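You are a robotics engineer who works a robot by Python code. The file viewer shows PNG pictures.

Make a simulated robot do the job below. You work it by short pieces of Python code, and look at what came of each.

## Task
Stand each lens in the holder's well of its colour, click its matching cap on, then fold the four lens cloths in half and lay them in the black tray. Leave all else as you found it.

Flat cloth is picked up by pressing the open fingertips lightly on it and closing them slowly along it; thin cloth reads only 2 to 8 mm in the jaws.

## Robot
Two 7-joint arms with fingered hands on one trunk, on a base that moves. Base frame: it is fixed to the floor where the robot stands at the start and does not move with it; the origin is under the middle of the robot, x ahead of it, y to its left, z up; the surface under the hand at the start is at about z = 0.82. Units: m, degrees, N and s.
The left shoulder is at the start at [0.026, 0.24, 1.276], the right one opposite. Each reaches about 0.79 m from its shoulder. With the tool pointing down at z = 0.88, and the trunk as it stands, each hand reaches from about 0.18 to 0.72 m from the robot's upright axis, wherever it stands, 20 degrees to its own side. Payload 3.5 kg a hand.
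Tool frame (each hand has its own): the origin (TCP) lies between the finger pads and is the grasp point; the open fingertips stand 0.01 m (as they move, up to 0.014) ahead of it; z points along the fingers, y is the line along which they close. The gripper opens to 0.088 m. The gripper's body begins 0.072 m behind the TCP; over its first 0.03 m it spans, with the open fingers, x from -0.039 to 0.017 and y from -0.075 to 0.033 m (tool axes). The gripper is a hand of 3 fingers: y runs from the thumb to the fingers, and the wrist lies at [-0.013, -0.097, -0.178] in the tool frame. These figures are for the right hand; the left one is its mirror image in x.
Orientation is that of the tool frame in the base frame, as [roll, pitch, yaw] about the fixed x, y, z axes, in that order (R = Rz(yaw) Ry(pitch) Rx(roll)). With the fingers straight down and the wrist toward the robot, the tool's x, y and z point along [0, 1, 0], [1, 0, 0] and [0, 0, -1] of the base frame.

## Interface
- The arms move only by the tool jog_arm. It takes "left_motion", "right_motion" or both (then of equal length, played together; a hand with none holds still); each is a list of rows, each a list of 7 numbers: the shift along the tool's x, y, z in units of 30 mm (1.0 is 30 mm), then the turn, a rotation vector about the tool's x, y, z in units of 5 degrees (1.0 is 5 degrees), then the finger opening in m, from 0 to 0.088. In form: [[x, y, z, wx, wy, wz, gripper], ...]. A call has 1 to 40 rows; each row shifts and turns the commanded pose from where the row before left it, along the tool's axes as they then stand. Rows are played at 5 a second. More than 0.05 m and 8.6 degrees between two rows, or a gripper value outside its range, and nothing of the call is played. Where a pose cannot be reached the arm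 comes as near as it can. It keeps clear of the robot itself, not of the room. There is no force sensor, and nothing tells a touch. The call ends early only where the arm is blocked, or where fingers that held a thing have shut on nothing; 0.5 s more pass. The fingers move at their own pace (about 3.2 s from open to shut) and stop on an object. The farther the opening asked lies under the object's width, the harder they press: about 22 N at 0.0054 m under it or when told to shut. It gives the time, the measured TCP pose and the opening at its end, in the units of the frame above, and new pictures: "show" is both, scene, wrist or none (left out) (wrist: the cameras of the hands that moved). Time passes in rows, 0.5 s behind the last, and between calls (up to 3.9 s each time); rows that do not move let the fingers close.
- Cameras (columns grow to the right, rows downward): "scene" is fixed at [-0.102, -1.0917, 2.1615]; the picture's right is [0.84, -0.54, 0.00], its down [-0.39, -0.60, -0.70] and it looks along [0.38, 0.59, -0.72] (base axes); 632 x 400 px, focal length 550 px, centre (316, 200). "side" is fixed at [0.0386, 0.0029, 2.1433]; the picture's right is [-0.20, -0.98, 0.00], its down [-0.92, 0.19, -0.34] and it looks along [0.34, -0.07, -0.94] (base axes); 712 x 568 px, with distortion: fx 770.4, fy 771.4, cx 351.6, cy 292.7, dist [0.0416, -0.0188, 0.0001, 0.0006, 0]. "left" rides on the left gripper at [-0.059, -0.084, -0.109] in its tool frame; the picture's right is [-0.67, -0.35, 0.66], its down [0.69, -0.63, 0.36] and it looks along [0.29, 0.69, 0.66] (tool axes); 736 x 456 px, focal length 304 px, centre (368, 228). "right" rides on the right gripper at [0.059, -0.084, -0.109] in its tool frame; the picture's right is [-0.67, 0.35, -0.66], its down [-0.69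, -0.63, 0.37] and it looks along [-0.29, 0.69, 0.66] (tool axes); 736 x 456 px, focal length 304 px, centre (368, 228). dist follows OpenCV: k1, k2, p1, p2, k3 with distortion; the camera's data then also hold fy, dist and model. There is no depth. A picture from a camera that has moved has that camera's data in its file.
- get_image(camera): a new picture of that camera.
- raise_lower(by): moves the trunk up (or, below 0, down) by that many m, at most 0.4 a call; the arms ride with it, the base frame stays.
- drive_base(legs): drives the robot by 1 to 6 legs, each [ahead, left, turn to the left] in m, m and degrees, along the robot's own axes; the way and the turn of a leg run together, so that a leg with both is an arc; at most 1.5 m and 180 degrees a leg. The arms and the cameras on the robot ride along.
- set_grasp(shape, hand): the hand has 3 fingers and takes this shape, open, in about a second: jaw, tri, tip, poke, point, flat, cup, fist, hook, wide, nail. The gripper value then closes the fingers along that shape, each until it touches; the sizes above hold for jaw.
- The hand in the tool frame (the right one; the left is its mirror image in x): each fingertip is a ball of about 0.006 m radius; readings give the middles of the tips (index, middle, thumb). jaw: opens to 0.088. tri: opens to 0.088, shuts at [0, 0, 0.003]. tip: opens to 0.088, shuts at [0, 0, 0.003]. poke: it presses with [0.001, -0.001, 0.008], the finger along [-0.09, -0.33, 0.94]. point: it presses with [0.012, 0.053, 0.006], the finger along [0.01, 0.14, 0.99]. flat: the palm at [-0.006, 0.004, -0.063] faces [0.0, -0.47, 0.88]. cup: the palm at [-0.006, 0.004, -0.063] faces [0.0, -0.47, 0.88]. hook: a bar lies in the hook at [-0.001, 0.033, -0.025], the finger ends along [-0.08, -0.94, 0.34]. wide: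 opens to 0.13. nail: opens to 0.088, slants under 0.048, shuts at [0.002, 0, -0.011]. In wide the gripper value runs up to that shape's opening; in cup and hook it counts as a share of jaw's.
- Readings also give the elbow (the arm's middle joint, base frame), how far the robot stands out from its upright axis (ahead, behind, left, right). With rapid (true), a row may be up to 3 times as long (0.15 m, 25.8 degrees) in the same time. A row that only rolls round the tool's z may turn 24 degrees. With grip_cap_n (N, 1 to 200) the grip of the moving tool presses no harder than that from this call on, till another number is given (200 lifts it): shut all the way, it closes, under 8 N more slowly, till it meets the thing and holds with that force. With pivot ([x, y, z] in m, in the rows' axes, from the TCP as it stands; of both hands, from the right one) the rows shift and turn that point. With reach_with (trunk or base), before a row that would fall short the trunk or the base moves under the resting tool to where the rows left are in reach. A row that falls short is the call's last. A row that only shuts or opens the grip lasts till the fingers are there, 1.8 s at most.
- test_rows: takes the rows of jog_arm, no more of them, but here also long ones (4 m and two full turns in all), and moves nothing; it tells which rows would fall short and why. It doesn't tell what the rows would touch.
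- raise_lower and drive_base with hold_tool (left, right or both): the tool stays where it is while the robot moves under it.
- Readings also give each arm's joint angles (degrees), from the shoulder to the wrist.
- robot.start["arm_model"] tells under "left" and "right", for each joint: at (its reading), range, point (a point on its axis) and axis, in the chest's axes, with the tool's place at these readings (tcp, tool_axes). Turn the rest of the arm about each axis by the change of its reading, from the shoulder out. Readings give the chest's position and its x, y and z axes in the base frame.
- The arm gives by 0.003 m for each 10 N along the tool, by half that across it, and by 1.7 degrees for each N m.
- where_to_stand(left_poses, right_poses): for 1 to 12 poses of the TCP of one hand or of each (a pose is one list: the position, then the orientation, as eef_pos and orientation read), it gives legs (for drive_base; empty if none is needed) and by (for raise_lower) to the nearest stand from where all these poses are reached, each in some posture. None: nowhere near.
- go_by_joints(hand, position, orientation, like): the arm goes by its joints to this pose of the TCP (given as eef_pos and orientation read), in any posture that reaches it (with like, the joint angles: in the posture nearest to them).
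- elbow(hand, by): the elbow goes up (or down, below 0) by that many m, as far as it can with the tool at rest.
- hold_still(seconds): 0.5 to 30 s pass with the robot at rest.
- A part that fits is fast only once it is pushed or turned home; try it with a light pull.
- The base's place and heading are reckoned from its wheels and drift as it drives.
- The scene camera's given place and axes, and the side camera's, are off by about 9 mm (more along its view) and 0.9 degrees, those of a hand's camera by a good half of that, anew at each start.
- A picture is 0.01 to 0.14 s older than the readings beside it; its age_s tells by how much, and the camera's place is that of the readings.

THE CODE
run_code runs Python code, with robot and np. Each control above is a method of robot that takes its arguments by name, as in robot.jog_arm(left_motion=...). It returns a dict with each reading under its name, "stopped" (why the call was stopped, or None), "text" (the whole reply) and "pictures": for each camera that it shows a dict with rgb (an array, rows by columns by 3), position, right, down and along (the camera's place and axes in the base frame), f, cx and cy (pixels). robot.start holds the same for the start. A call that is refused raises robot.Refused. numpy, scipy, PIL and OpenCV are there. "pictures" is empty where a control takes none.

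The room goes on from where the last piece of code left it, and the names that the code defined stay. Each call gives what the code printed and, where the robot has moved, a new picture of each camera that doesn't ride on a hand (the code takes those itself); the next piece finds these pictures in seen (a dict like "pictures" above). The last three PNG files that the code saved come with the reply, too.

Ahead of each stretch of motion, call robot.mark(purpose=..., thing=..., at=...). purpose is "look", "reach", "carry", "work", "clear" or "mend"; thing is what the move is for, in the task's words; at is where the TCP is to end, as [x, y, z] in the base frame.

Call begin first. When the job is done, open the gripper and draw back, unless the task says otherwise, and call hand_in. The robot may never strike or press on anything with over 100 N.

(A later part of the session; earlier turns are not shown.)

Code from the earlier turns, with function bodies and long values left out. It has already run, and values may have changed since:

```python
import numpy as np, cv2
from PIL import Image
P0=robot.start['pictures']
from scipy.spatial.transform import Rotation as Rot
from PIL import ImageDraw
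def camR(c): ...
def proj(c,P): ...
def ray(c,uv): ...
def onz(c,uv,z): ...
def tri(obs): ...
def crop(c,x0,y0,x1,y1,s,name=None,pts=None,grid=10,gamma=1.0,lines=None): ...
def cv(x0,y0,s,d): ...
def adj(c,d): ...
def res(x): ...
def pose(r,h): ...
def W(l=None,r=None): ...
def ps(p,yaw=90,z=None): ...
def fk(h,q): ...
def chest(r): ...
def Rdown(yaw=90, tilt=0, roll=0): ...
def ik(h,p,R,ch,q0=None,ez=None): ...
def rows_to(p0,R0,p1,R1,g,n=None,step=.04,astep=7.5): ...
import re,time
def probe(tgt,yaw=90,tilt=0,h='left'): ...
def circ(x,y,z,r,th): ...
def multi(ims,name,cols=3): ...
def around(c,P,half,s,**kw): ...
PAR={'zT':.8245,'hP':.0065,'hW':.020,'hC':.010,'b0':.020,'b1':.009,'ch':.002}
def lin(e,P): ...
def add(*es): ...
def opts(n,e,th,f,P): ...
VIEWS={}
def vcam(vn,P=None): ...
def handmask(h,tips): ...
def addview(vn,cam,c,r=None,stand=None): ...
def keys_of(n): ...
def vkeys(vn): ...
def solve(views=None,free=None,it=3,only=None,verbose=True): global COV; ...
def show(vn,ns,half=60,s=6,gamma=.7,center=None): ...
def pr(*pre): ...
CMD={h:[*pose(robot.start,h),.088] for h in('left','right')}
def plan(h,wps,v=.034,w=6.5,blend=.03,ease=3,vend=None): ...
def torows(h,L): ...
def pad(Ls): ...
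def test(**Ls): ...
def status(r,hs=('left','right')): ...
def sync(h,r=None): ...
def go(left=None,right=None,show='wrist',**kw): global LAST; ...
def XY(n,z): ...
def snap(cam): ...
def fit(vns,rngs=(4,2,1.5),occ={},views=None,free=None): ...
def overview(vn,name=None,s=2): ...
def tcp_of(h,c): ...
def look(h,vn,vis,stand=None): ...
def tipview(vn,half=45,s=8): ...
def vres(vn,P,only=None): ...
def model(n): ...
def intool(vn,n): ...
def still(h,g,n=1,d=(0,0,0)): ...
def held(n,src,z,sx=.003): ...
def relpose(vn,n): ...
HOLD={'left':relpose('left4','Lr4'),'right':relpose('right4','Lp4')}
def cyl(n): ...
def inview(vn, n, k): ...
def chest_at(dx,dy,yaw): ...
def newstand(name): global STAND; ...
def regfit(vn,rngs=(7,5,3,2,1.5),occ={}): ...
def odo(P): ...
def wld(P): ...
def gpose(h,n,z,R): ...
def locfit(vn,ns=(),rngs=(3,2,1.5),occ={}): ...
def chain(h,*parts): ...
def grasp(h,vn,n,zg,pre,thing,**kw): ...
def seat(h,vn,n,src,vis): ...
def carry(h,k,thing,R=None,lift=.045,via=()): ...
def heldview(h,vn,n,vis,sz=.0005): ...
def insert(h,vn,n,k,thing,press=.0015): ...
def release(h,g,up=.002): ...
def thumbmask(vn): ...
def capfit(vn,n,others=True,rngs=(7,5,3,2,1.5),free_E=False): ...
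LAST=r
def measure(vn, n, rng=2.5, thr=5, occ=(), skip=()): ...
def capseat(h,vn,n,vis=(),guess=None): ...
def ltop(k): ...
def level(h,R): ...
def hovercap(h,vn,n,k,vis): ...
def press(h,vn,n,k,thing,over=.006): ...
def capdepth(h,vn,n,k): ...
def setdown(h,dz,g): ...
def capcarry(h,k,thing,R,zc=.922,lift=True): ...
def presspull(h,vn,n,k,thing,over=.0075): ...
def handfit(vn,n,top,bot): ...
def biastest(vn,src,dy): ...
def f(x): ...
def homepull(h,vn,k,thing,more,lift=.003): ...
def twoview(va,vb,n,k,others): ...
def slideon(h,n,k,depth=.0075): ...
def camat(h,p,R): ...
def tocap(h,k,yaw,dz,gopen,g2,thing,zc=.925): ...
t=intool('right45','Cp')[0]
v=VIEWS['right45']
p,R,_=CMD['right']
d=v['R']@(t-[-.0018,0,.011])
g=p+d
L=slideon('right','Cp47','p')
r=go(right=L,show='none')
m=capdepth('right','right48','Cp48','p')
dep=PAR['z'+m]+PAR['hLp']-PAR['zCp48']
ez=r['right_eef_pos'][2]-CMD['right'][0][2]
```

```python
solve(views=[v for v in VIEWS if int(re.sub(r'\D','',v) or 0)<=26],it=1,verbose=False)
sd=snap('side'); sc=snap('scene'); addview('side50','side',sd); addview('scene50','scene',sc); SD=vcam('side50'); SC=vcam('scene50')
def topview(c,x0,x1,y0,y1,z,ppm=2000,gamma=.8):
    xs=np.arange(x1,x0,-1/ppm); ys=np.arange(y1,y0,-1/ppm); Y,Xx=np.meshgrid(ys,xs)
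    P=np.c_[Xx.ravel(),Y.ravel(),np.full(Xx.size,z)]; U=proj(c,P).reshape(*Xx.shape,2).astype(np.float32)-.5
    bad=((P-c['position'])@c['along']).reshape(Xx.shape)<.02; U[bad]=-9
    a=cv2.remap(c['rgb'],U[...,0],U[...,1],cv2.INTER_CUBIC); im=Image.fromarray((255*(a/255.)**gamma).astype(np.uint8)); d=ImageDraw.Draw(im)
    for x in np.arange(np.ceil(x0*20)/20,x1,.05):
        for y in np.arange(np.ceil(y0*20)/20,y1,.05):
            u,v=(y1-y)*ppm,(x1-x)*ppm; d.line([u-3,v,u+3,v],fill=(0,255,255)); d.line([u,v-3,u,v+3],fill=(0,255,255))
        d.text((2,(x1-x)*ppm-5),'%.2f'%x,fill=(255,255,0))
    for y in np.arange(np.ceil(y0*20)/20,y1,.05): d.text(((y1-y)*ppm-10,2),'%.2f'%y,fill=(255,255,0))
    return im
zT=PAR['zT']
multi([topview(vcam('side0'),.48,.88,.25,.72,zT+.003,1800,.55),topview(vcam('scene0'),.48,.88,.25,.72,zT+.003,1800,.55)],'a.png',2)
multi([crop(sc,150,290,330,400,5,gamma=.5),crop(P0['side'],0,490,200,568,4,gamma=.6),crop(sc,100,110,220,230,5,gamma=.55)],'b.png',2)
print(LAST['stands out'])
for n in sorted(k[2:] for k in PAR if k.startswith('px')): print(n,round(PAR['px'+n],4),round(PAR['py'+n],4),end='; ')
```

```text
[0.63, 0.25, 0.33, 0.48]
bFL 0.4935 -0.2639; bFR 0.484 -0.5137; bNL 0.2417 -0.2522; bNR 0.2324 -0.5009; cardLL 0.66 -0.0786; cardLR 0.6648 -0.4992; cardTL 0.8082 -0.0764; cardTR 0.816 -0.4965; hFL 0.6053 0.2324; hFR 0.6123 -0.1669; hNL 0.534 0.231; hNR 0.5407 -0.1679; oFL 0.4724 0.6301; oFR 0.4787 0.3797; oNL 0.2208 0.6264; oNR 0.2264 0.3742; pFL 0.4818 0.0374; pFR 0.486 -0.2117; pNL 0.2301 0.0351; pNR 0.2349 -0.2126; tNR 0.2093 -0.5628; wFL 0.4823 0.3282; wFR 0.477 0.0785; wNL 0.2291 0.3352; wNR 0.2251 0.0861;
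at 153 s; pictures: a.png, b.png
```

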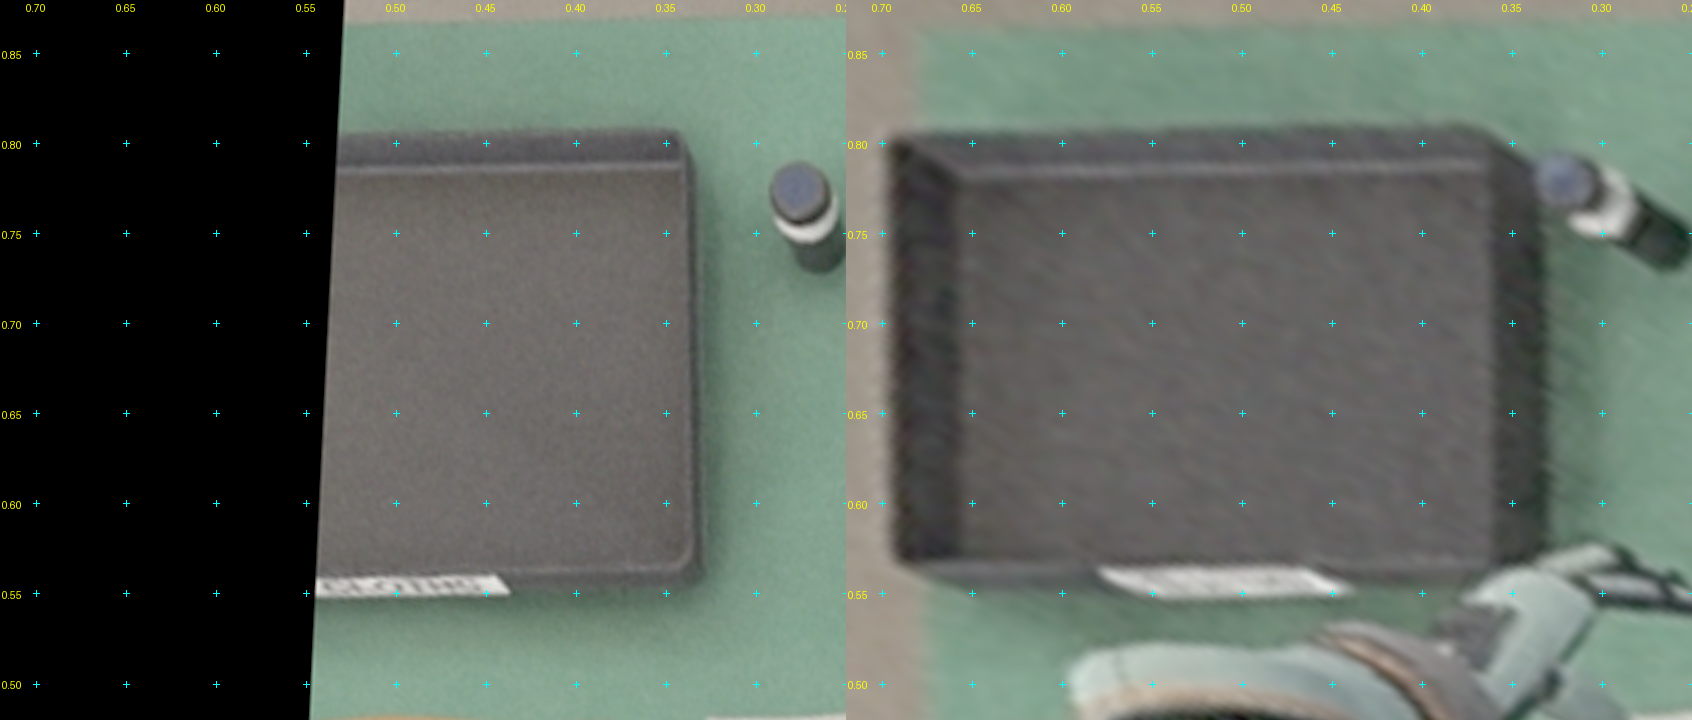

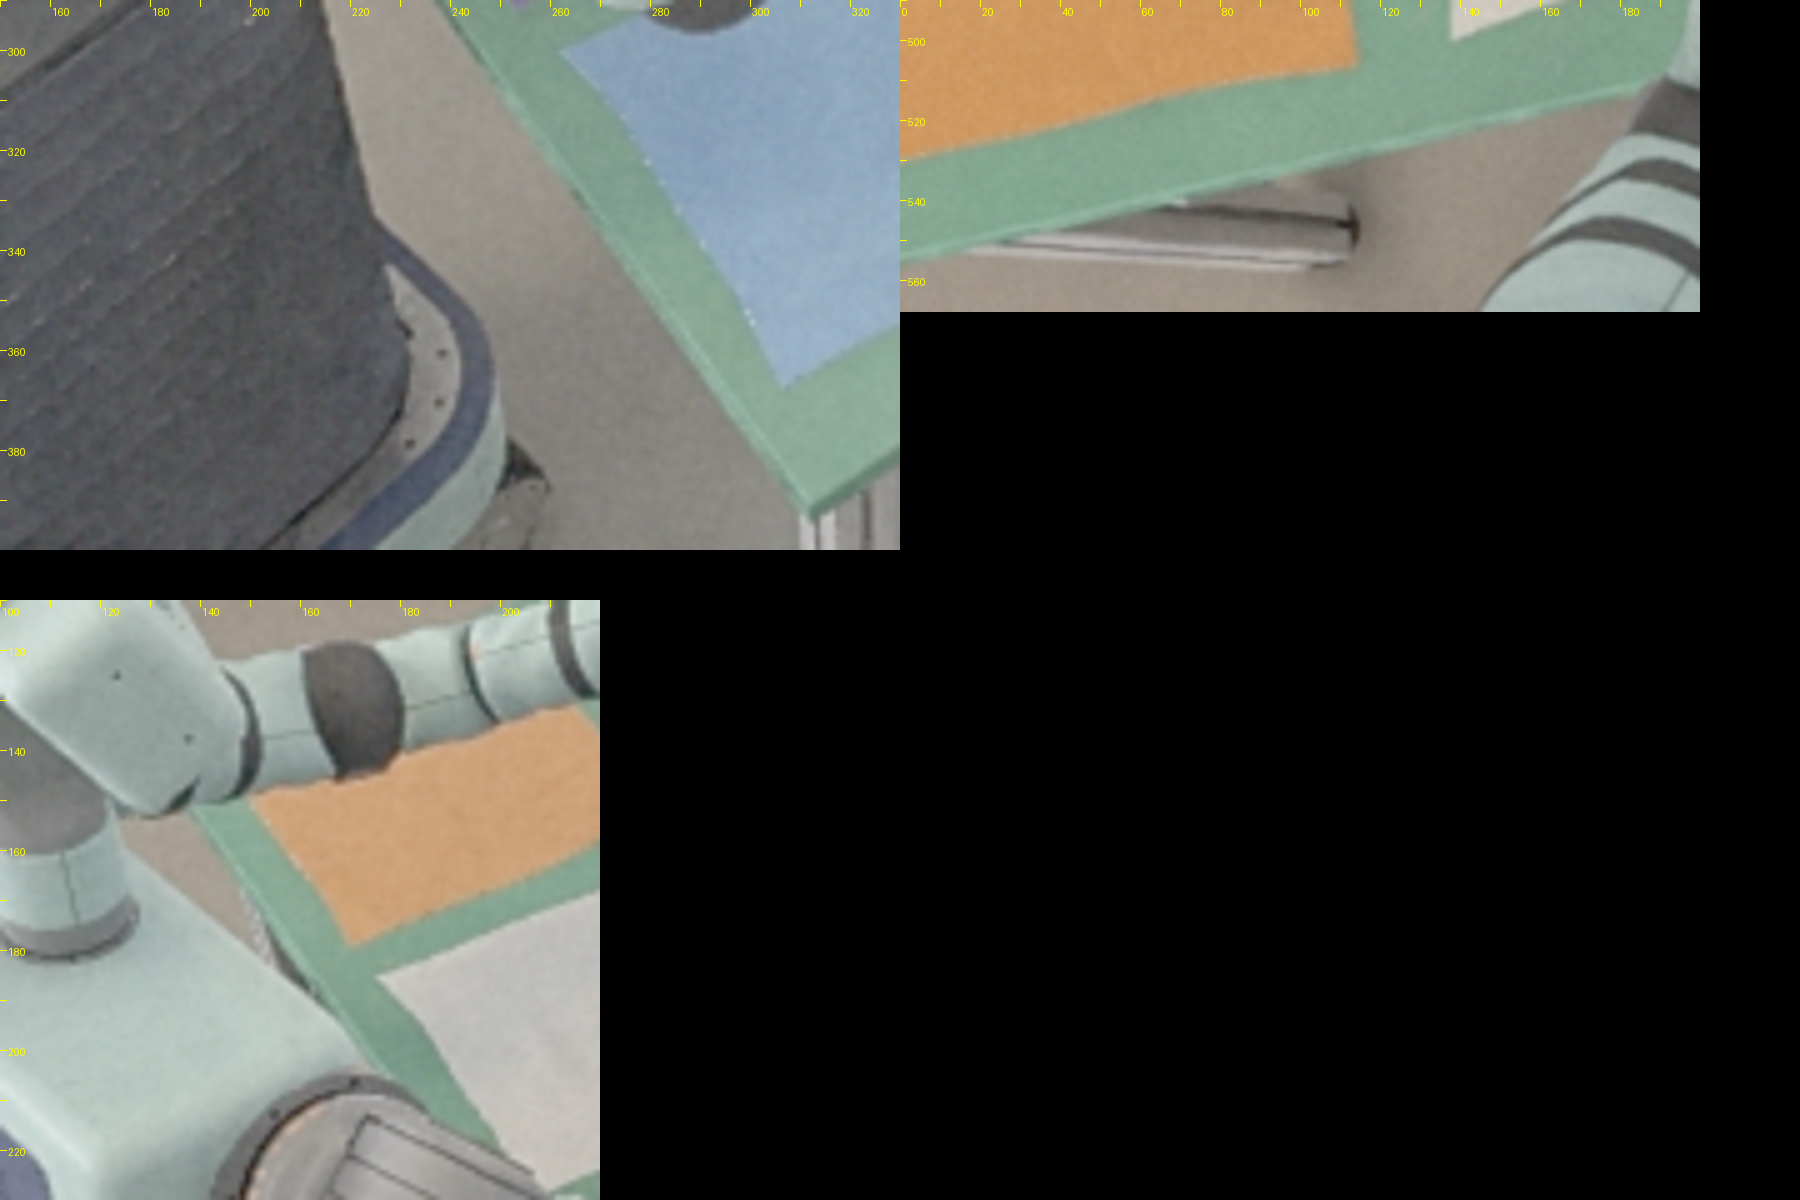

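```python
print(robot.start['stands out'], robot.start['robot x, y, heading'])
c=snap('scene'); s=snap('side')
from PIL import Image
Image.fromarray(c['rgb']).resize((1264,800),Image.LANCZOS).save('/tmp/sc.png')
Image.fromarray(s['rgb']).resize((1068,852),Image.LANCZOS).save('/tmp/sd.png')
crop(c,130,260,330,400,6,'/tmp/base.png',gamma=.6)
```

```text
[0.47, 0.23, 0.3, 0.3] [0.0016, -0.0012, 0.1]
at 153 s; pictures: sc.png, sd.png, base.png
```

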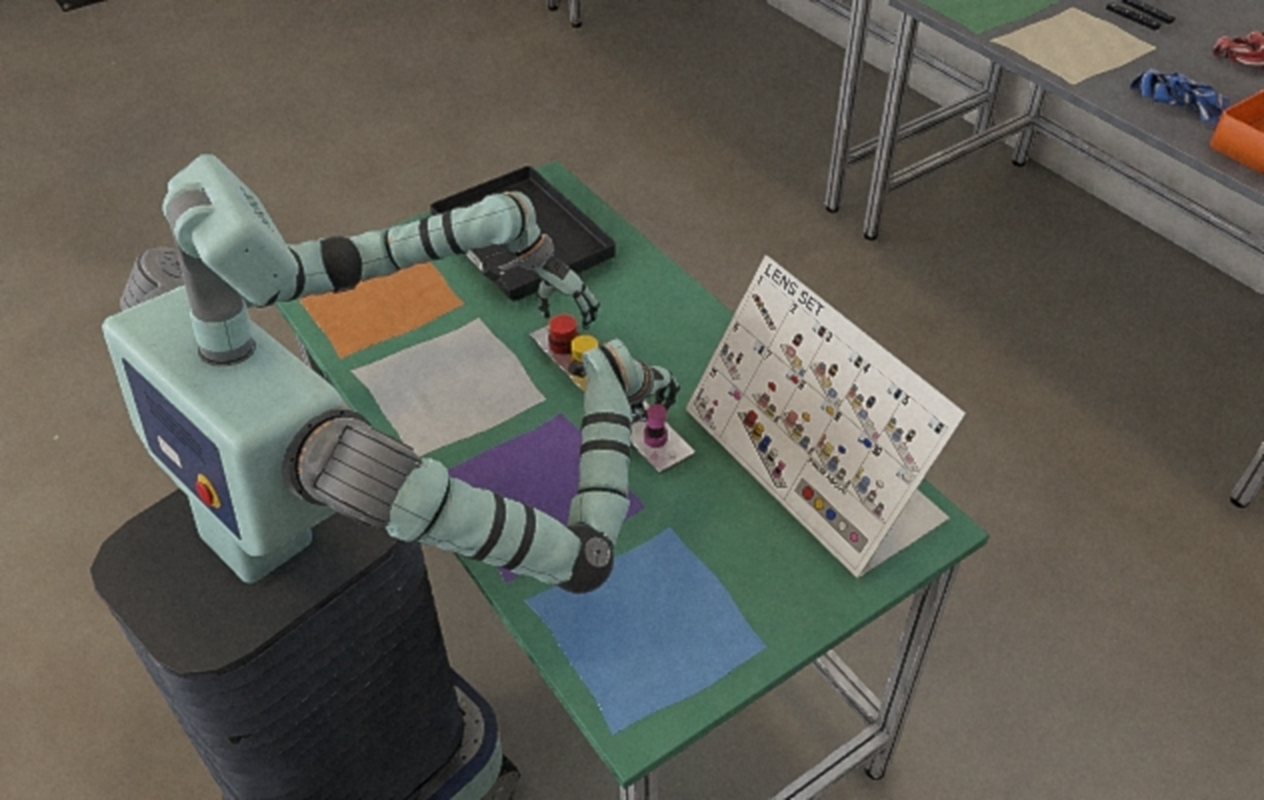

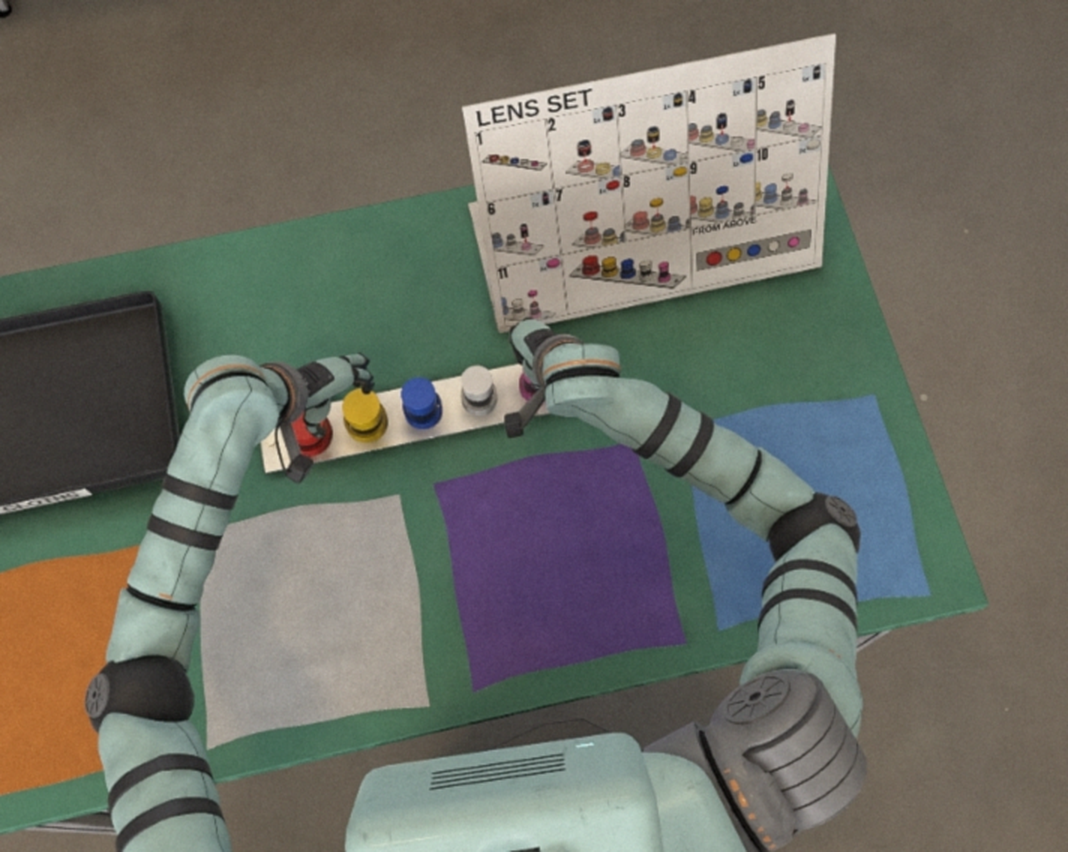

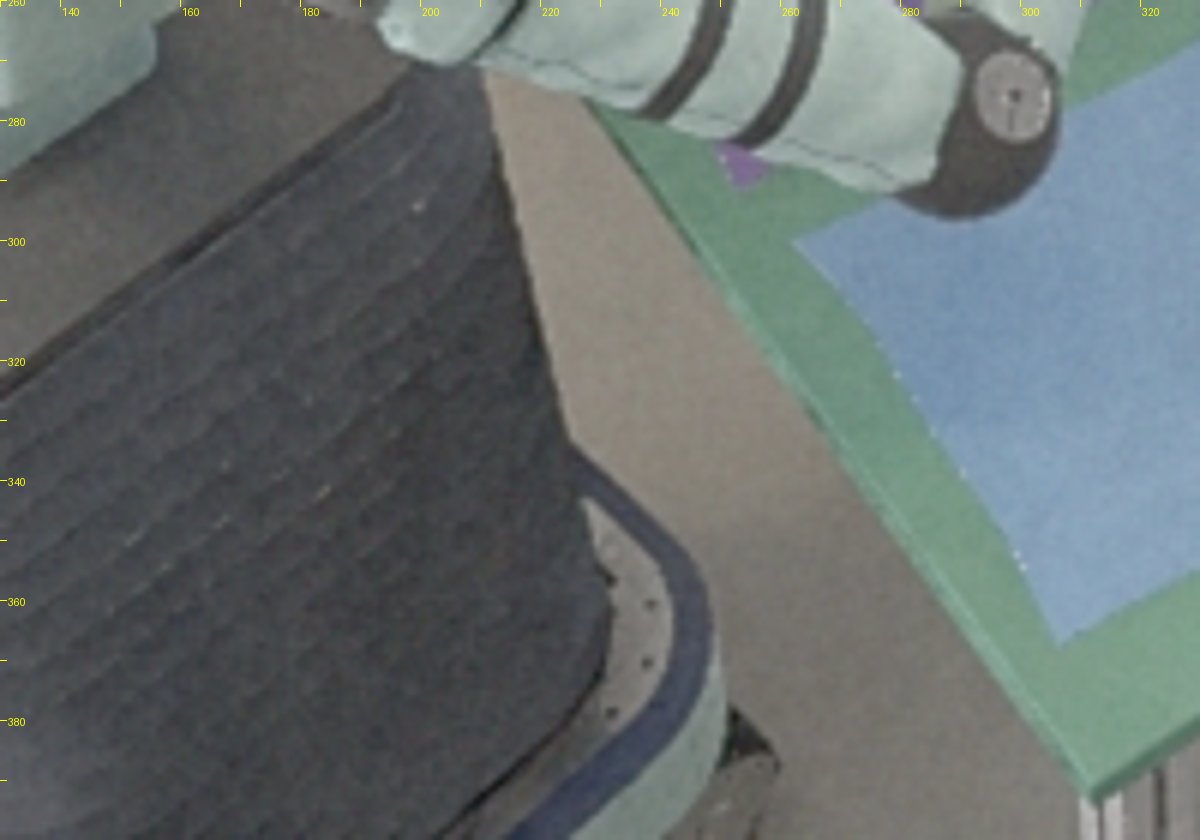

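```python
b=np.array(LAST['robot x, y, heading']); Rb=Rot.from_euler('z',b[2],degrees=True).as_matrix()
def inrob(P): return (Rb.T@(np.array(P)-[b[0],b[1],0]).T).T
for z in (.2,.25,.3,.35):
    print(z,[inrob(onz(SC,[uv],z)[0])[:2].round(3) for uv in [(226,334),(243,352),(249,365),(246,379),(230,392)]])
for z in (.05,.1,.15,.2):
    print('wheel',z,[inrob(onz(SC,[uv],z)[0])[:2].round(3) for uv in [(260,388),(253,377)]])
print('far right leg foot',onz(SC,[(438,388)],0.0), 'near right leg',onz(SC,[(314,399)],.78))
print('left leg foot',onz(SD,[(108,547)],0.), onz(SD,[(30,552)],.7))
crop(s,0,500,160,568,7,'/tmp/leg.png',gamma=.6)
print(robot.start['arm_model']['right']['range'], robot.start['arm_model']['left']['range'])
```

```text
0.2 [array([0.237, 0.022]), array([ 0.232, -0.089]), array([ 0.211, -0.148]), array([ 0.165, -0.182]), array([ 0.09 , -0.177])]
0.25 [array([ 0.223, -0.005]), array([ 0.218, -0.113]), array([ 0.198, -0.171]), array([ 0.153, -0.204]), array([ 0.079, -0.199])]
0.3 [array([ 0.209, -0.033]), array([ 0.204, -0.138]), array([ 0.184, -0.194]), array([ 0.14 , -0.226]), array([ 0.069, -0.221])]
0.35 [array([ 0.195, -0.06 ]), array([ 0.19 , -0.162]), array([ 0.171, -0.217]), array([ 0.128, -0.249]), array([ 0.059, -0.244])]
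wheel 0.05 [array([ 0.215, -0.186]), array([ 0.227, -0.13 ])]
wheel 0.1 [array([ 0.202, -0.207]), array([ 0.214, -0.152])]
wheel 0.15 [array([ 0.19 , -0.227]), array([ 0.202, -0.174])]
wheel 0.2 [array([ 0.177, -0.248]), array([ 0.189, -0.196])]
far right leg foot [[ 0.8381 -0.5226  0.    ]] near right leg [[ 0.2112 -0.5682  0.78  ]]
left leg foot [[0.2429 0.6325 0.    ]] [[0.1972 0.5607 0.7   ]]
[[-66.0, 170.0], [-23.0, 147.0], [-147.0, 147.0], [2.0, 144.0], [-164.0, 164.0], [-164.0, 164.0], [-172.0, 172.0]] [[-66.0, 170.0], [-23.0, 147.0], [-147.0, 147.0], [2.0, 144.0], [-164.0, 164.0], [-164.0, 164.0], [-172.0, 172.0]]
at 153 s; pictures: leg.png
```

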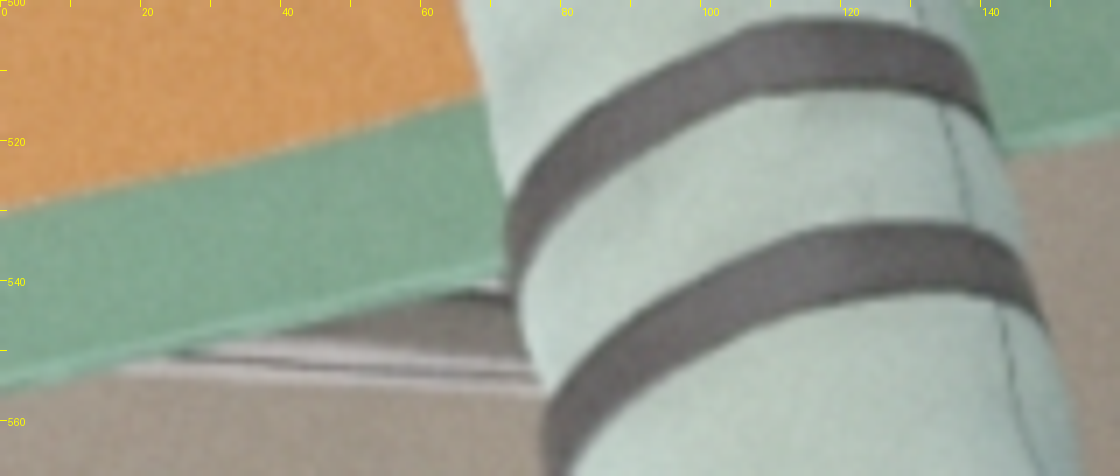

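```python
def rob2odo(P,b=None):
    b=np.array(LAST['robot x, y, heading']) if b is None else b
    return Rot.from_euler('z',b[2],degrees=True).apply(P)+[b[0],b[1],0]
p,R,_=CMD['right']
q=p+[0,.001,-.004]
sd=[(p+[0,.0006,-.0024],R,0),(q,R,0),(q,R,.052),(q,R,.052)]
pr=rob2odo([.385,-.238,.915]); pl=rob2odo([.385,-.028,.915]); Rp=Rdown(102.5,1.5)
robot.mark(purpose='carry',thing='pink lens with its cap',at=list(map(float,q)))
r=go(right=sd,show='none')
```

```text
t 154.9 stopped None base [-0.0251, 0.0048, 12.5] chest [-0.0168, 0.0078, 1.1738]
  right [0.5751, -0.0992, 0.8885] [177.8, -0.3, 102.0] err mm [0.5 0.9 0.3] grip 0.0514 elbow [0.287, -0.339, 0.989] q [37.6, 41.0, -24.7, 102.3, 55.8, -93.4, 66.8]
at 155 s; pictures: scene, side
```

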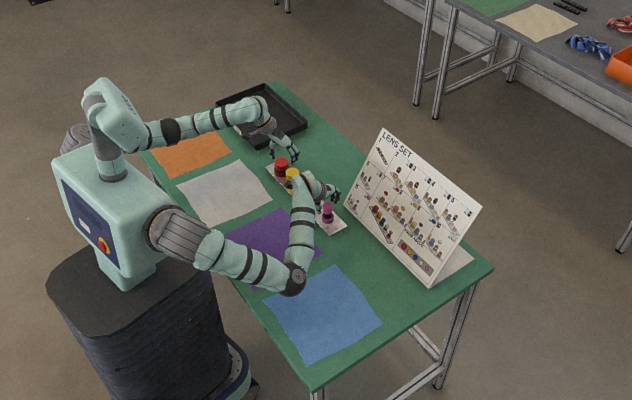

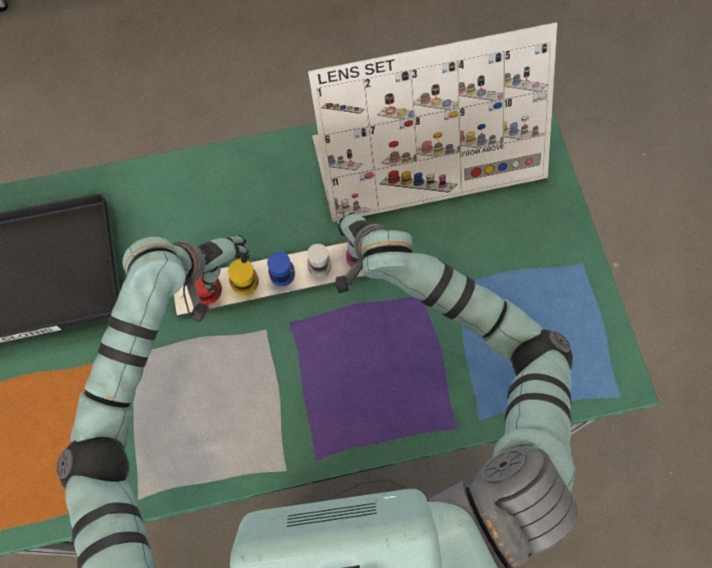

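```python
c=snap('right'); Image.fromarray(c['rgb']).save('/tmp/r.png'); crop(c,300,150,560,350,4,'/tmp/r2.png')
p,R,_=CMD['right']
LR=plan('right',[([p[0],p[1],.935],None,.052,.025),([.49,-.122,.935],Rp,None),(pr,Rp,.04)])
pL,RL,_=CMD['left']
LL=plan('left',[([.47,.095,.94],Rdown(66),.05),(pl,Rp,.04)])
print(test(left=LL,right=LR))
print(LAST['right_fingertips'])
```

```text
([13, 13], ['every row is in reach'])
[[0.0049, 0.0317, 0.0035], [-0.0086, 0.0316, 0.0031], [-0.0002, -0.033, 0.0018]]
at 155 s; pictures: scene, side, r.png, r2.png
```

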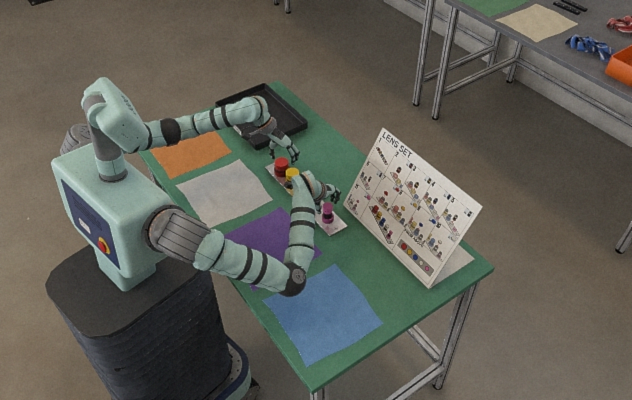

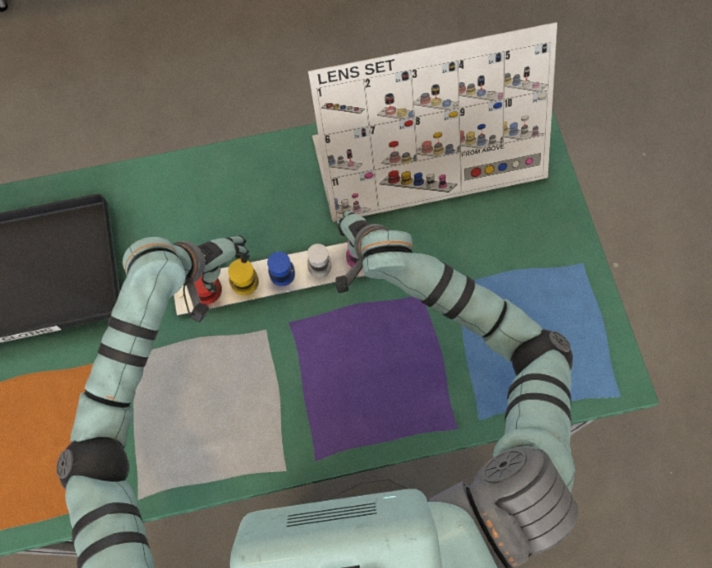

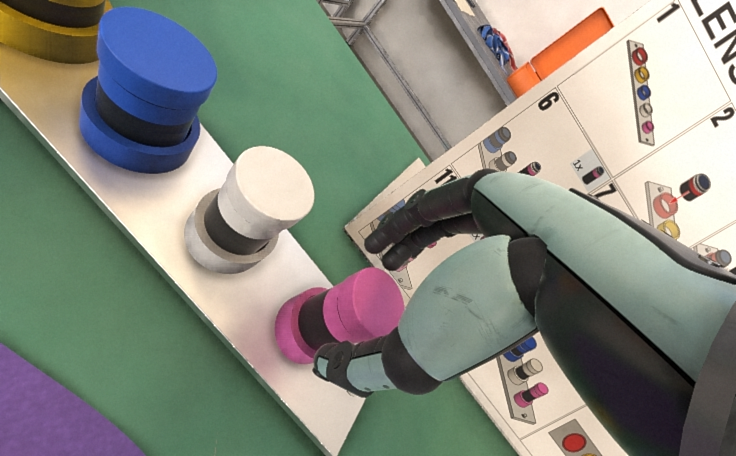

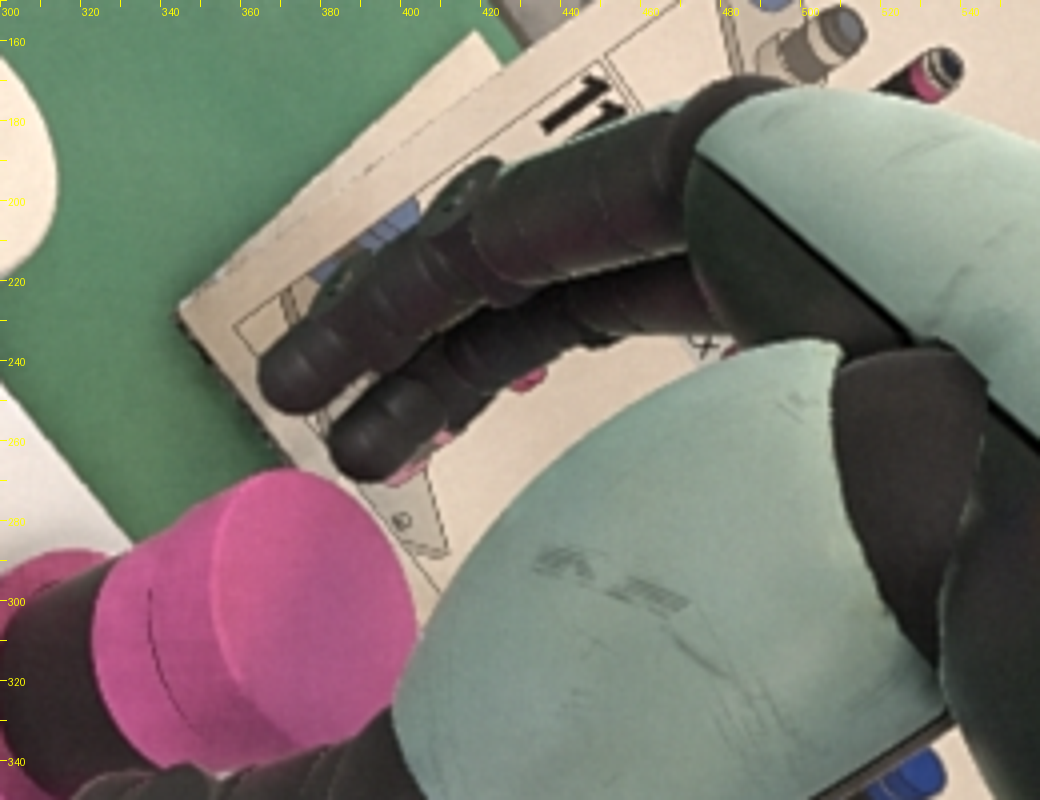

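```python
robot.mark(purpose='clear',thing='pink cap',at=list(map(float,pr)))
r=go(left=LL,right=LR,show='none')
print(r['left_fingertips'],r['right_fingertips'],r['stands out'])
vl=look('left','B_l',[]); vr=look('right','B_r',[])
multi([Image.fromarray(vl['c']['rgb']),Image.fromarray(vr['c']['rgb'])],'/tmp/w.png',2)
s=snap('side'); crop(s,160,220,400,330,5,'/tmp/h.png')
```

```text
t 158.0 stopped None base [-0.0251, 0.0048, 12.5] chest [-0.0181, 0.007, 1.1733]
  left [0.3575, 0.0608, 0.9147] [178.5, 0.1, 102.2] err mm [ 0.7  0.  -0.3] grip 0.0403 elbow [0.187, 0.298, 0.958] q [48.7, 10.8, -55.3, 119.1, 71.6, -154.6, 136.3]
  right [0.4024, -0.1435, 0.9148] [178.5, -0.1, 102.5] err mm [ 0.1  0.7 -0.2] grip 0.0396 elbow [0.197, -0.421, 0.983] q [15.6, 51.6, -17.7, 142.4, 64.9, -113.1, 88.2]
[[-0.0052, 0.0256, 0.0028], [0.0091, 0.0273, 0.0041], [0.0005, -0.0271, 0.0022]] [[0.005, 0.026, 0.0028], [-0.0084, 0.0262, 0.0028], [0.0, -0.0259, 0.0016]] [0.44, 0.25, 0.31, 0.54]
B_l tcp [0.3578 0.0609 0.9146] minus cmd mm [ 0.9  0.1 -0.4] deg [-0.15 -0.08 -0.26]
B_r tcp [ 0.4025 -0.1436  0.9149] minus cmd mm [ 0.2  0.6 -0.1] deg [0.13 0.03 0.1 ]
at 158 s; pictures: scene, side, w.png, h.png
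```

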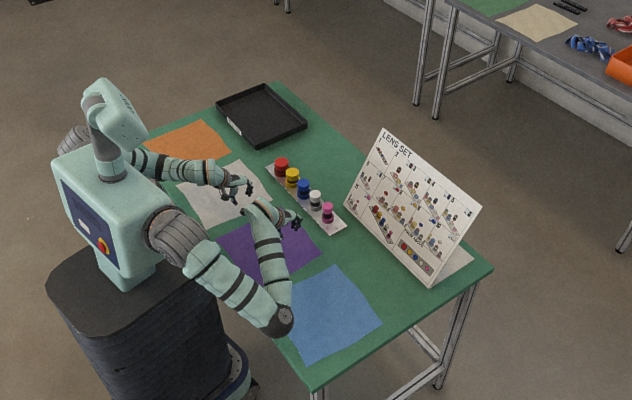

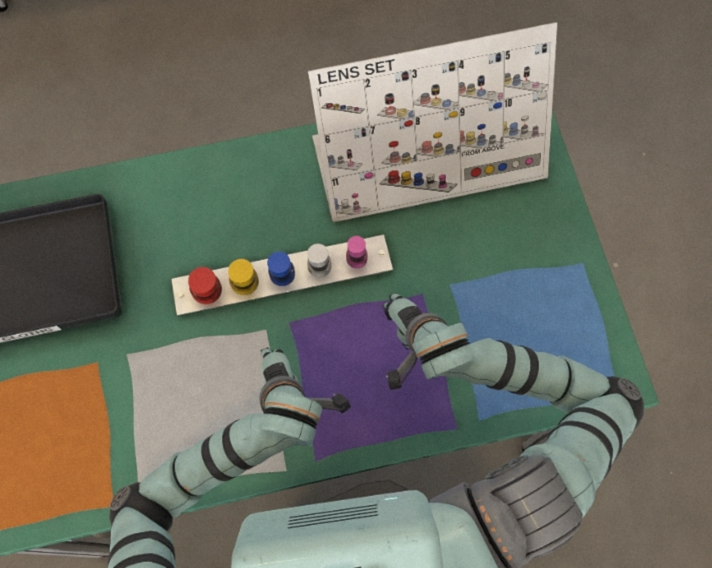

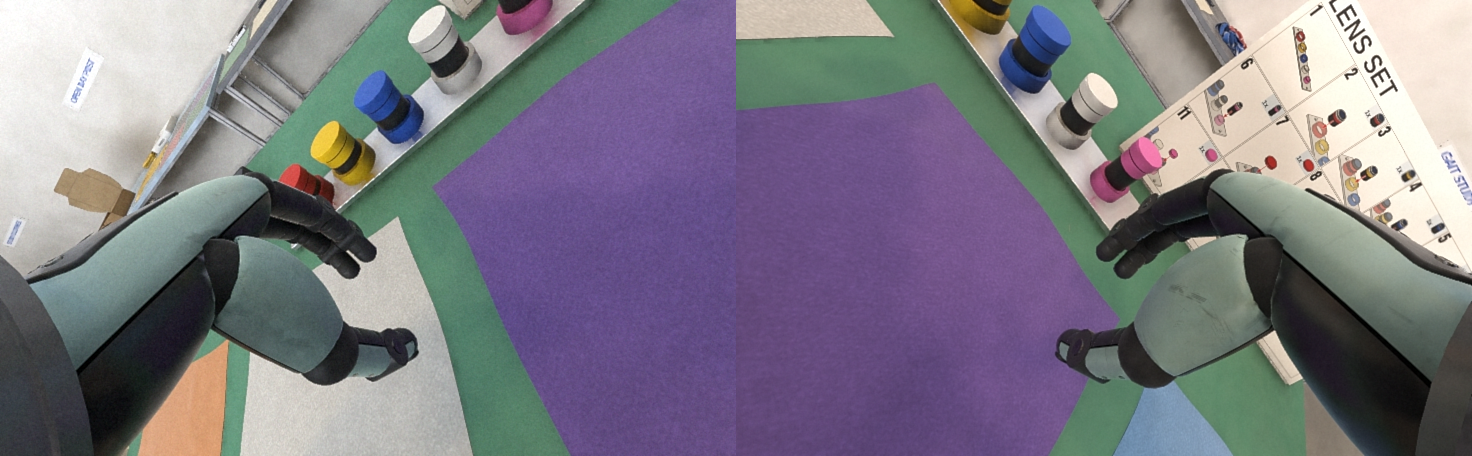

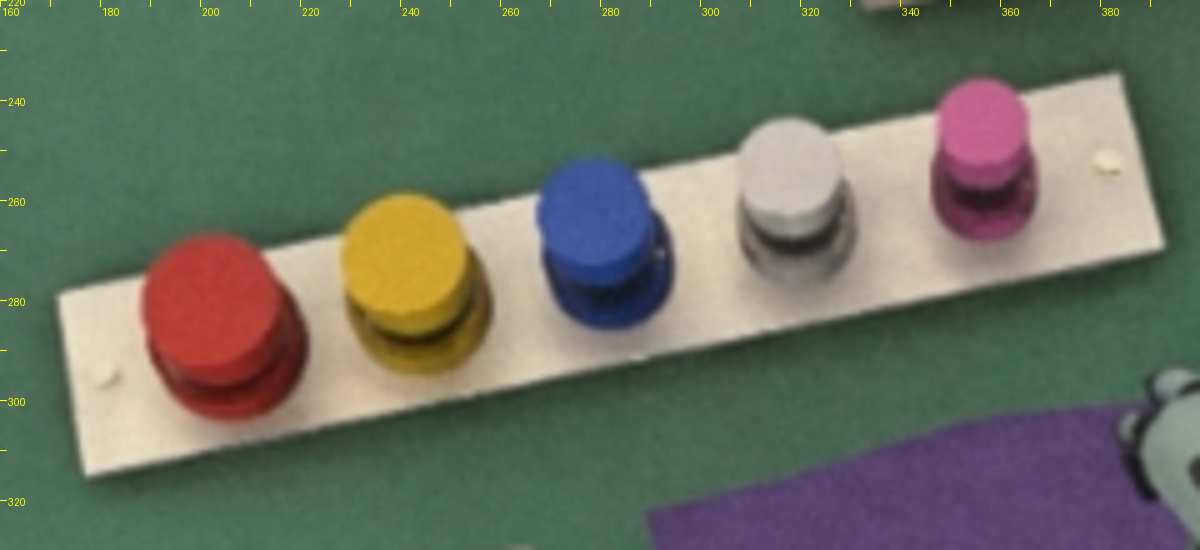

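```python
def chest_abs(x,y,hd):
    b=np.array(LAST['robot x, y, heading']); return chest_at(x-b[0],y-b[1],hd-b[2])
def scan(base,poses):
    ch=chest_abs(*base)
    for h in ('left','right'):
        q0=np.array(LAST[h+'_joint angles'])
        for nm,(x,yc,z,t) in poses.items():
            p=np.array([x,yc+(.102 if h=='left' else -.102),z]); q,e,el=ik(h,p,Rdown(90,t),ch,q0); q0=q
            print(h[0],nm.ljust(8),'err %.1f'%e,q.round(0),'elbow',el.round(2))
print('blue'); scan((-.04,-.28,0),{'pick':(.363,-.383,.827,1.5),'mid':(.39,-.383,.91,1.5),'lift':(.44,-.33,.99,5)})
print('tray'); scan((-.025,.42,0),{'carry':(.45,.45,1.0,10),'over':(.62,.496,1.0,25),'touch':(.72,.496,.945,35),'end':(.60,.496,.85,25),'wpick':(.353,.207,.827,1.5),'wmid':(.38,.207,.91,1.5),'wlift':(.42,.25,.99,5),'opick':(.35,.503,.827,1.5),'omid':(.38,.503,.91,1.5),'olift':(.43,.5,.99,5)})
```

```text
blue
l pick     err 0.0 [  49.   22.  -68.  113.   51. -121.  124.] elbow [0.24 0.02 0.97]
l mid      err 0.0 [  56.   22.  -58.  116.   68. -134.  127.] elbow [0.26 0.01 1.  ]
l lift     err 0.0 [  62.   31.  -47.  118.   77. -134.  120.] elbow [0.28 0.04 1.05]
r pick     err 0.0 [ 15.  44. -32. 130.  42. -97.  82.] elbow [ 0.08 -0.71  0.95]
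r mid      err 0.0 [  27.   47.  -26.  133.   63. -114.   90.] elbow [ 0.14 -0.72  0.98]
r lift     err 0.0 [  46.   40.  -29.  126.   75. -129.  102.] elbow [ 0.23 -0.67  1.01]
tray
l carry    err 0.0 [  47.   36.  -32.  129.   70. -133.  105.] elbow [0.25 0.79 1.  ]
l over     err 0.0 [ 55.  43. -38.  99.  39. -80.  77.] elbow [0.26 0.81 1.05]
l touch    err 0.0 [ 60.  33. -45.  67.  11. -46.  77.] elbow [0.29 0.76 1.04]
l end      err 0.0 [ 42.  38. -45.  91.  15. -62.  82.] elbow [0.22 0.8  0.99]
l wpick    err 0.0 [  25.  -14.  -50.   95.   11. -116.   91.] elbow [0.12 0.56 0.9 ]
l wmid     err 0.0 [  33.  -21.  -41.   98.   18. -129.   88.] elbow [0.14 0.52 0.93]
l wlift    err 0.0 [  42.  -21.  -29.  105.   25. -140.   84.] elbow [0.18 0.52 0.95]
l opick    err 0.0 [   2.   20.  -21.  133.   33. -105.   62.] elbow [0.03 0.76 0.88]
l omid     err 0.0 [  15.    8.  -10.  137.   49. -133.   65.] elbow [0.1  0.7  0.88]
l olift    err 0.0 [  32.   -2.    1.  132.   56. -152.   66.] elbow [0.18 0.63 0.91]
r carry    err 0.0 [  46.   18.  -30.  124.   63. -145.  104.] elbow [0.25 0.14 0.96]
r over     err 0.0 [ 65.  23. -46.  87.  32. -91.  88.] elbow [0.31 0.15 1.05]
r touch    err 0.0 [ 73.  15. -57.  51.   8. -55.  93.] elbow [0.32 0.2  1.07]
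r end      err 0.0 [ 55.  20. -57.  79.  13. -75.  96.] elbow [0.27 0.15 0.99]
r wpick    err 0.0 [ 32.  87. -64. 132.  31. -59. 102.] elbow [ 0.11 -0.11  1.15]
r wmid     err 0.0 [ 43.  95. -59. 136.  52. -61.  94.] elbow [ 0.11 -0.11  1.2 ]
r wlift    err 0.0 [ 58.  90. -55. 136.  70. -76.  95.] elbow [ 0.15 -0.1   1.2 ]
r opick    err 0.0 [  51.   28.  -73.  120.   54. -124.  133.] elbow [0.25 0.1  0.98]
r omid     err 0.0 [  60.   29.  -64.  124.   74. -134.  137.] elbow [0.29 0.11 1.03]
r olift    err 0.0 [  69.   32.  -56.  120.   83. -136.  132.] elbow [0.32 0.11 1.08]
at 158 s; pictures: none, as the robot has not moved
```

```python
def leg_to(x,y,hd):
    b=np.array(LAST['robot x, y, heading']); th=np.radians(hd-b[2]); d=np.array([x-b[0],y-b[1],0])
    v=Rot.from_euler('z',-(np.radians(b[2])+th/2)).apply(d)/np.sinc(th/2/np.pi)
    return [float(v[0]),float(v[1]),float(np.degrees(th))]
def drive(x,y,hd,name,**kw):
    global LAST
    b0=np.array(LAST['robot x, y, heading'])
    r=robot.drive_base(legs=[leg_to(x,y,hd)],**kw); LAST=r
    for h in('left','right'): sync(h)
    newstand(name); status(r); 
    if r['stopped']: print(r['text'][:500])
    return r
print(leg_to(-.035,-.26,0))
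robot.mark(purpose='reach',thing='blue lens cloth',at=[.35,-.498,.915])
r=drive(-.035,-.26,0,'C')
vl=look('left','C_l',[]); vr=look('right','C_r',[])
multi([Image.fromarray(vl['c']['rgb']),Image.fromarray(vr['c']['rgb'])],'/tmp/w.png',2)
zT=PAR['zT']
multi([topview(vcam('C_l'),.2,.65,-.6,-.05,zT,1400),topview(vcam('C_r'),.2,.65,-.6,-.05,zT,1400)],'/tmp/tv.png',2)
```

```text
[-0.03874590084631267, -0.2626689479287188, -12.5]
t 160.3 stopped None base [-0.0362, -0.2539, -0.3] chest [-0.0299, -0.261, 1.1734]
  left [0.3481, -0.2917, 0.915] [178.5, 0.1, 89.3] err mm [0. 0. 0.] grip 0.0403 elbow [0.235, -0.021, 0.957] q [48.6, 10.8, -55.2, 119.2, 71.7, -154.8, 136.3]
  right [0.3466, -0.5012, 0.9145] [178.5, -0.2, 89.7] err mm [0. 0. 0.] grip 0.0396 elbow [0.085, -0.725, 0.983] q [15.6, 51.7, -17.7, 142.4, 64.8, -113.1, 88.2]
C_l tcp [ 0.3482 -0.2917  0.915 ] minus cmd mm [0.1 0.  0. ] deg [ 0.01 -0.    0.03]
C_r tcp [ 0.3467 -0.5015  0.9146] minus cmd mm [ 0.1 -0.3  0.1] deg [-0.   -0.01  0.04]
at 160 s; pictures: scene, side, w.png, tv.png
```

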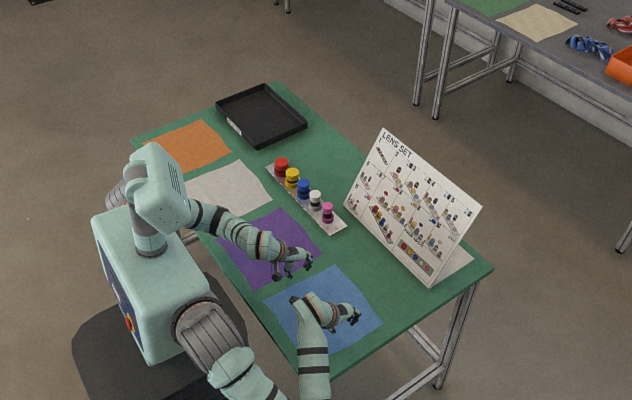

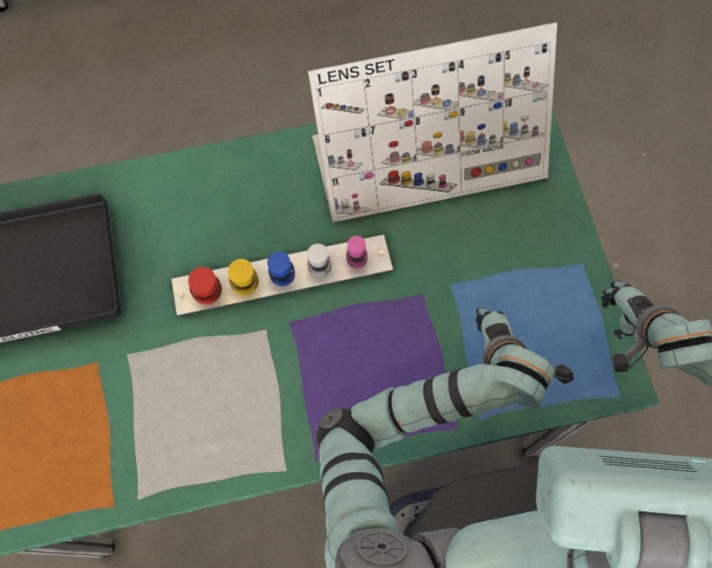

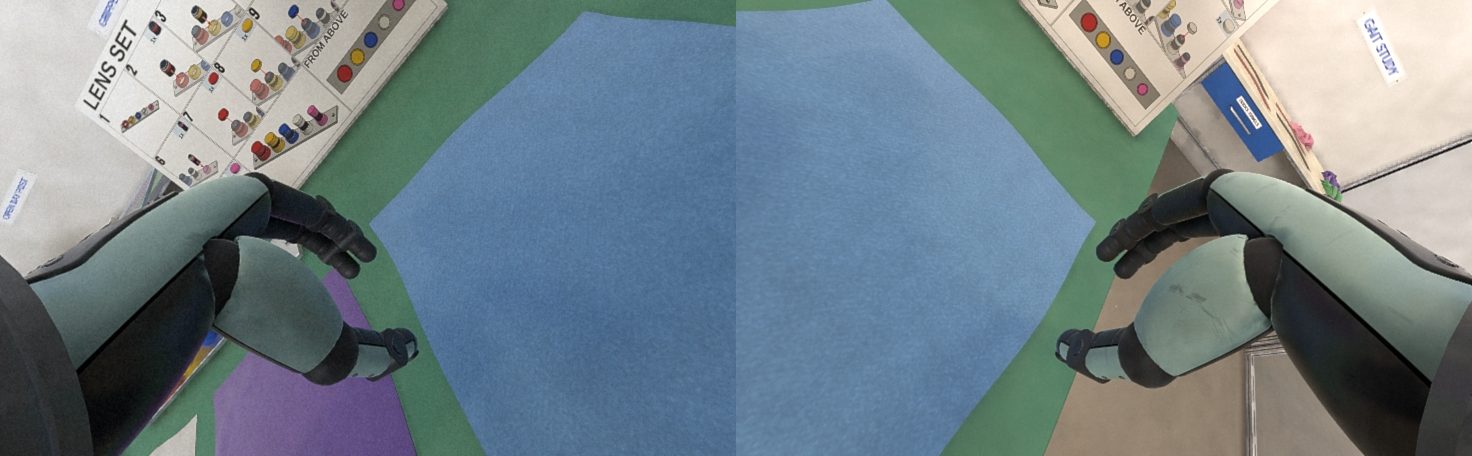

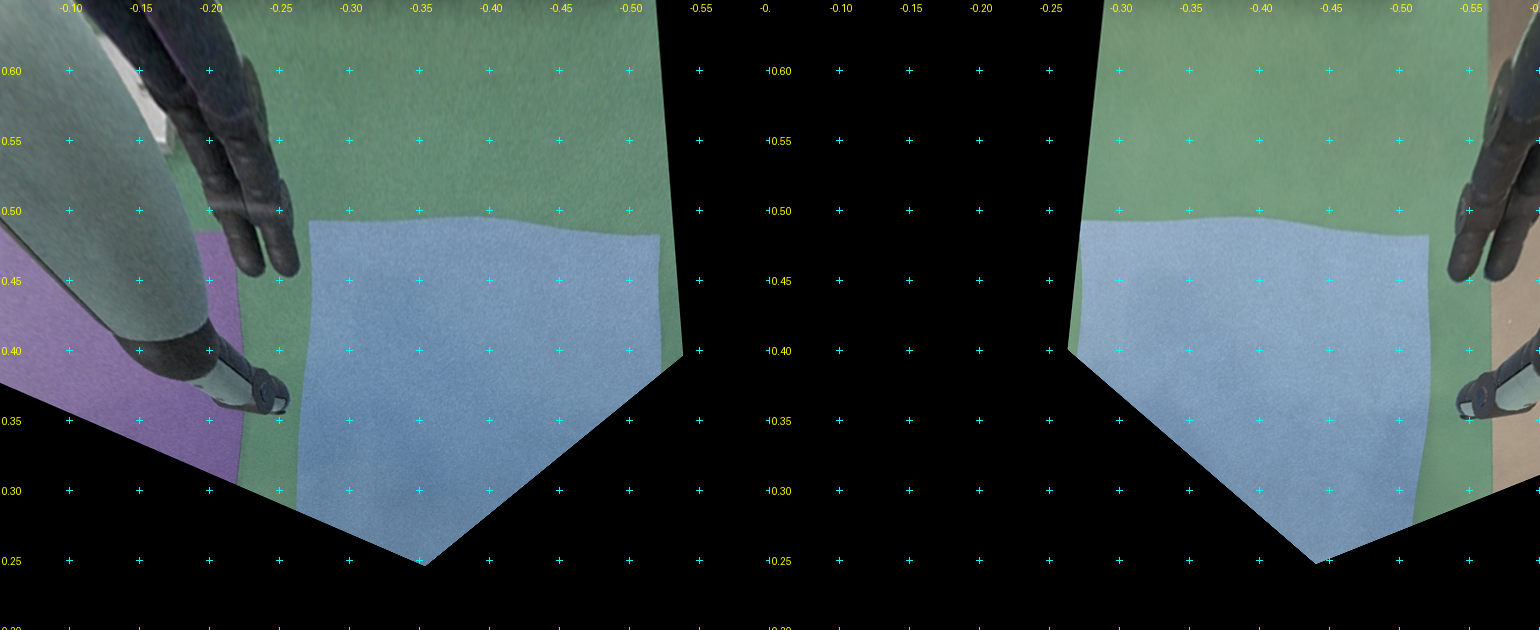

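```python
PAR['SC0']+=.001; PAR['SC1']+=.0077
print(zT,[PAR[f'SC{i}'] for i in range(3)])
G={'left':np.array([.3675,-.284,zT+.008]),'right':np.array([.358,-.489,zT+.008])}
Rg=Rdown(87.3,1.5)
Ls={}
for h in G:
    g=odo(G[h]); Ls[h]=plan(h,[(g+[0,0,.03],Rg,.04,.025),(g+[0,0,.008],None,None,.014),(g,None,None,.005)],ease=2)
print(test(**Ls))
robot.mark(purpose='reach',thing='blue lens cloth',at=list(map(float,odo(G['right']))))
r=go(**Ls,show='wrist',grip_cap_n=200)
print(r['left_fingertips'],r['right_fingertips'])
multi([Image.fromarray(r['pictures'][h]['rgb']) for h in('left','right')],'/tmp/w.png',2)
```

```text
0.818963190534151 [np.float64(0.0005476930761653209), np.float64(0.0064112367659066305), np.float64(-0.0010907961877539257)]
([8, 8], ['every row is in reach'])
t 162.4 stopped None base [-0.0361, -0.2537, -0.3] chest [-0.0313, -0.2585, 1.1743]
  left [0.3669, -0.2889, 0.8303] [178.8, -0.1, 87.5] err mm [-0.4  1.7  3.3] grip 0.0407 elbow [0.245, 0.013, 0.971] q [50.9, 18.3, -67.7, 109.2, 50.9, -120.2, 122.1]
  right [0.3581, -0.4941, 0.8303] [178.7, 0.1, 87.4] err mm [0.1 1.5 3.3] grip 0.04 elbow [0.059, -0.703, 0.954] q [10.2, 45.9, -26.5, 131.2, 43.1, -96.6, 80.1]
[[-0.0052, 0.0256, 0.0028], [0.0091, 0.0263, 0.003], [0.0, -0.0252, 0.0022]] [[0.005, 0.026, 0.0028], [-0.0084, 0.0262, 0.0028], [0.0, -0.0259, 0.0016]]
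at 162 s; pictures: scene, side, w.png
```

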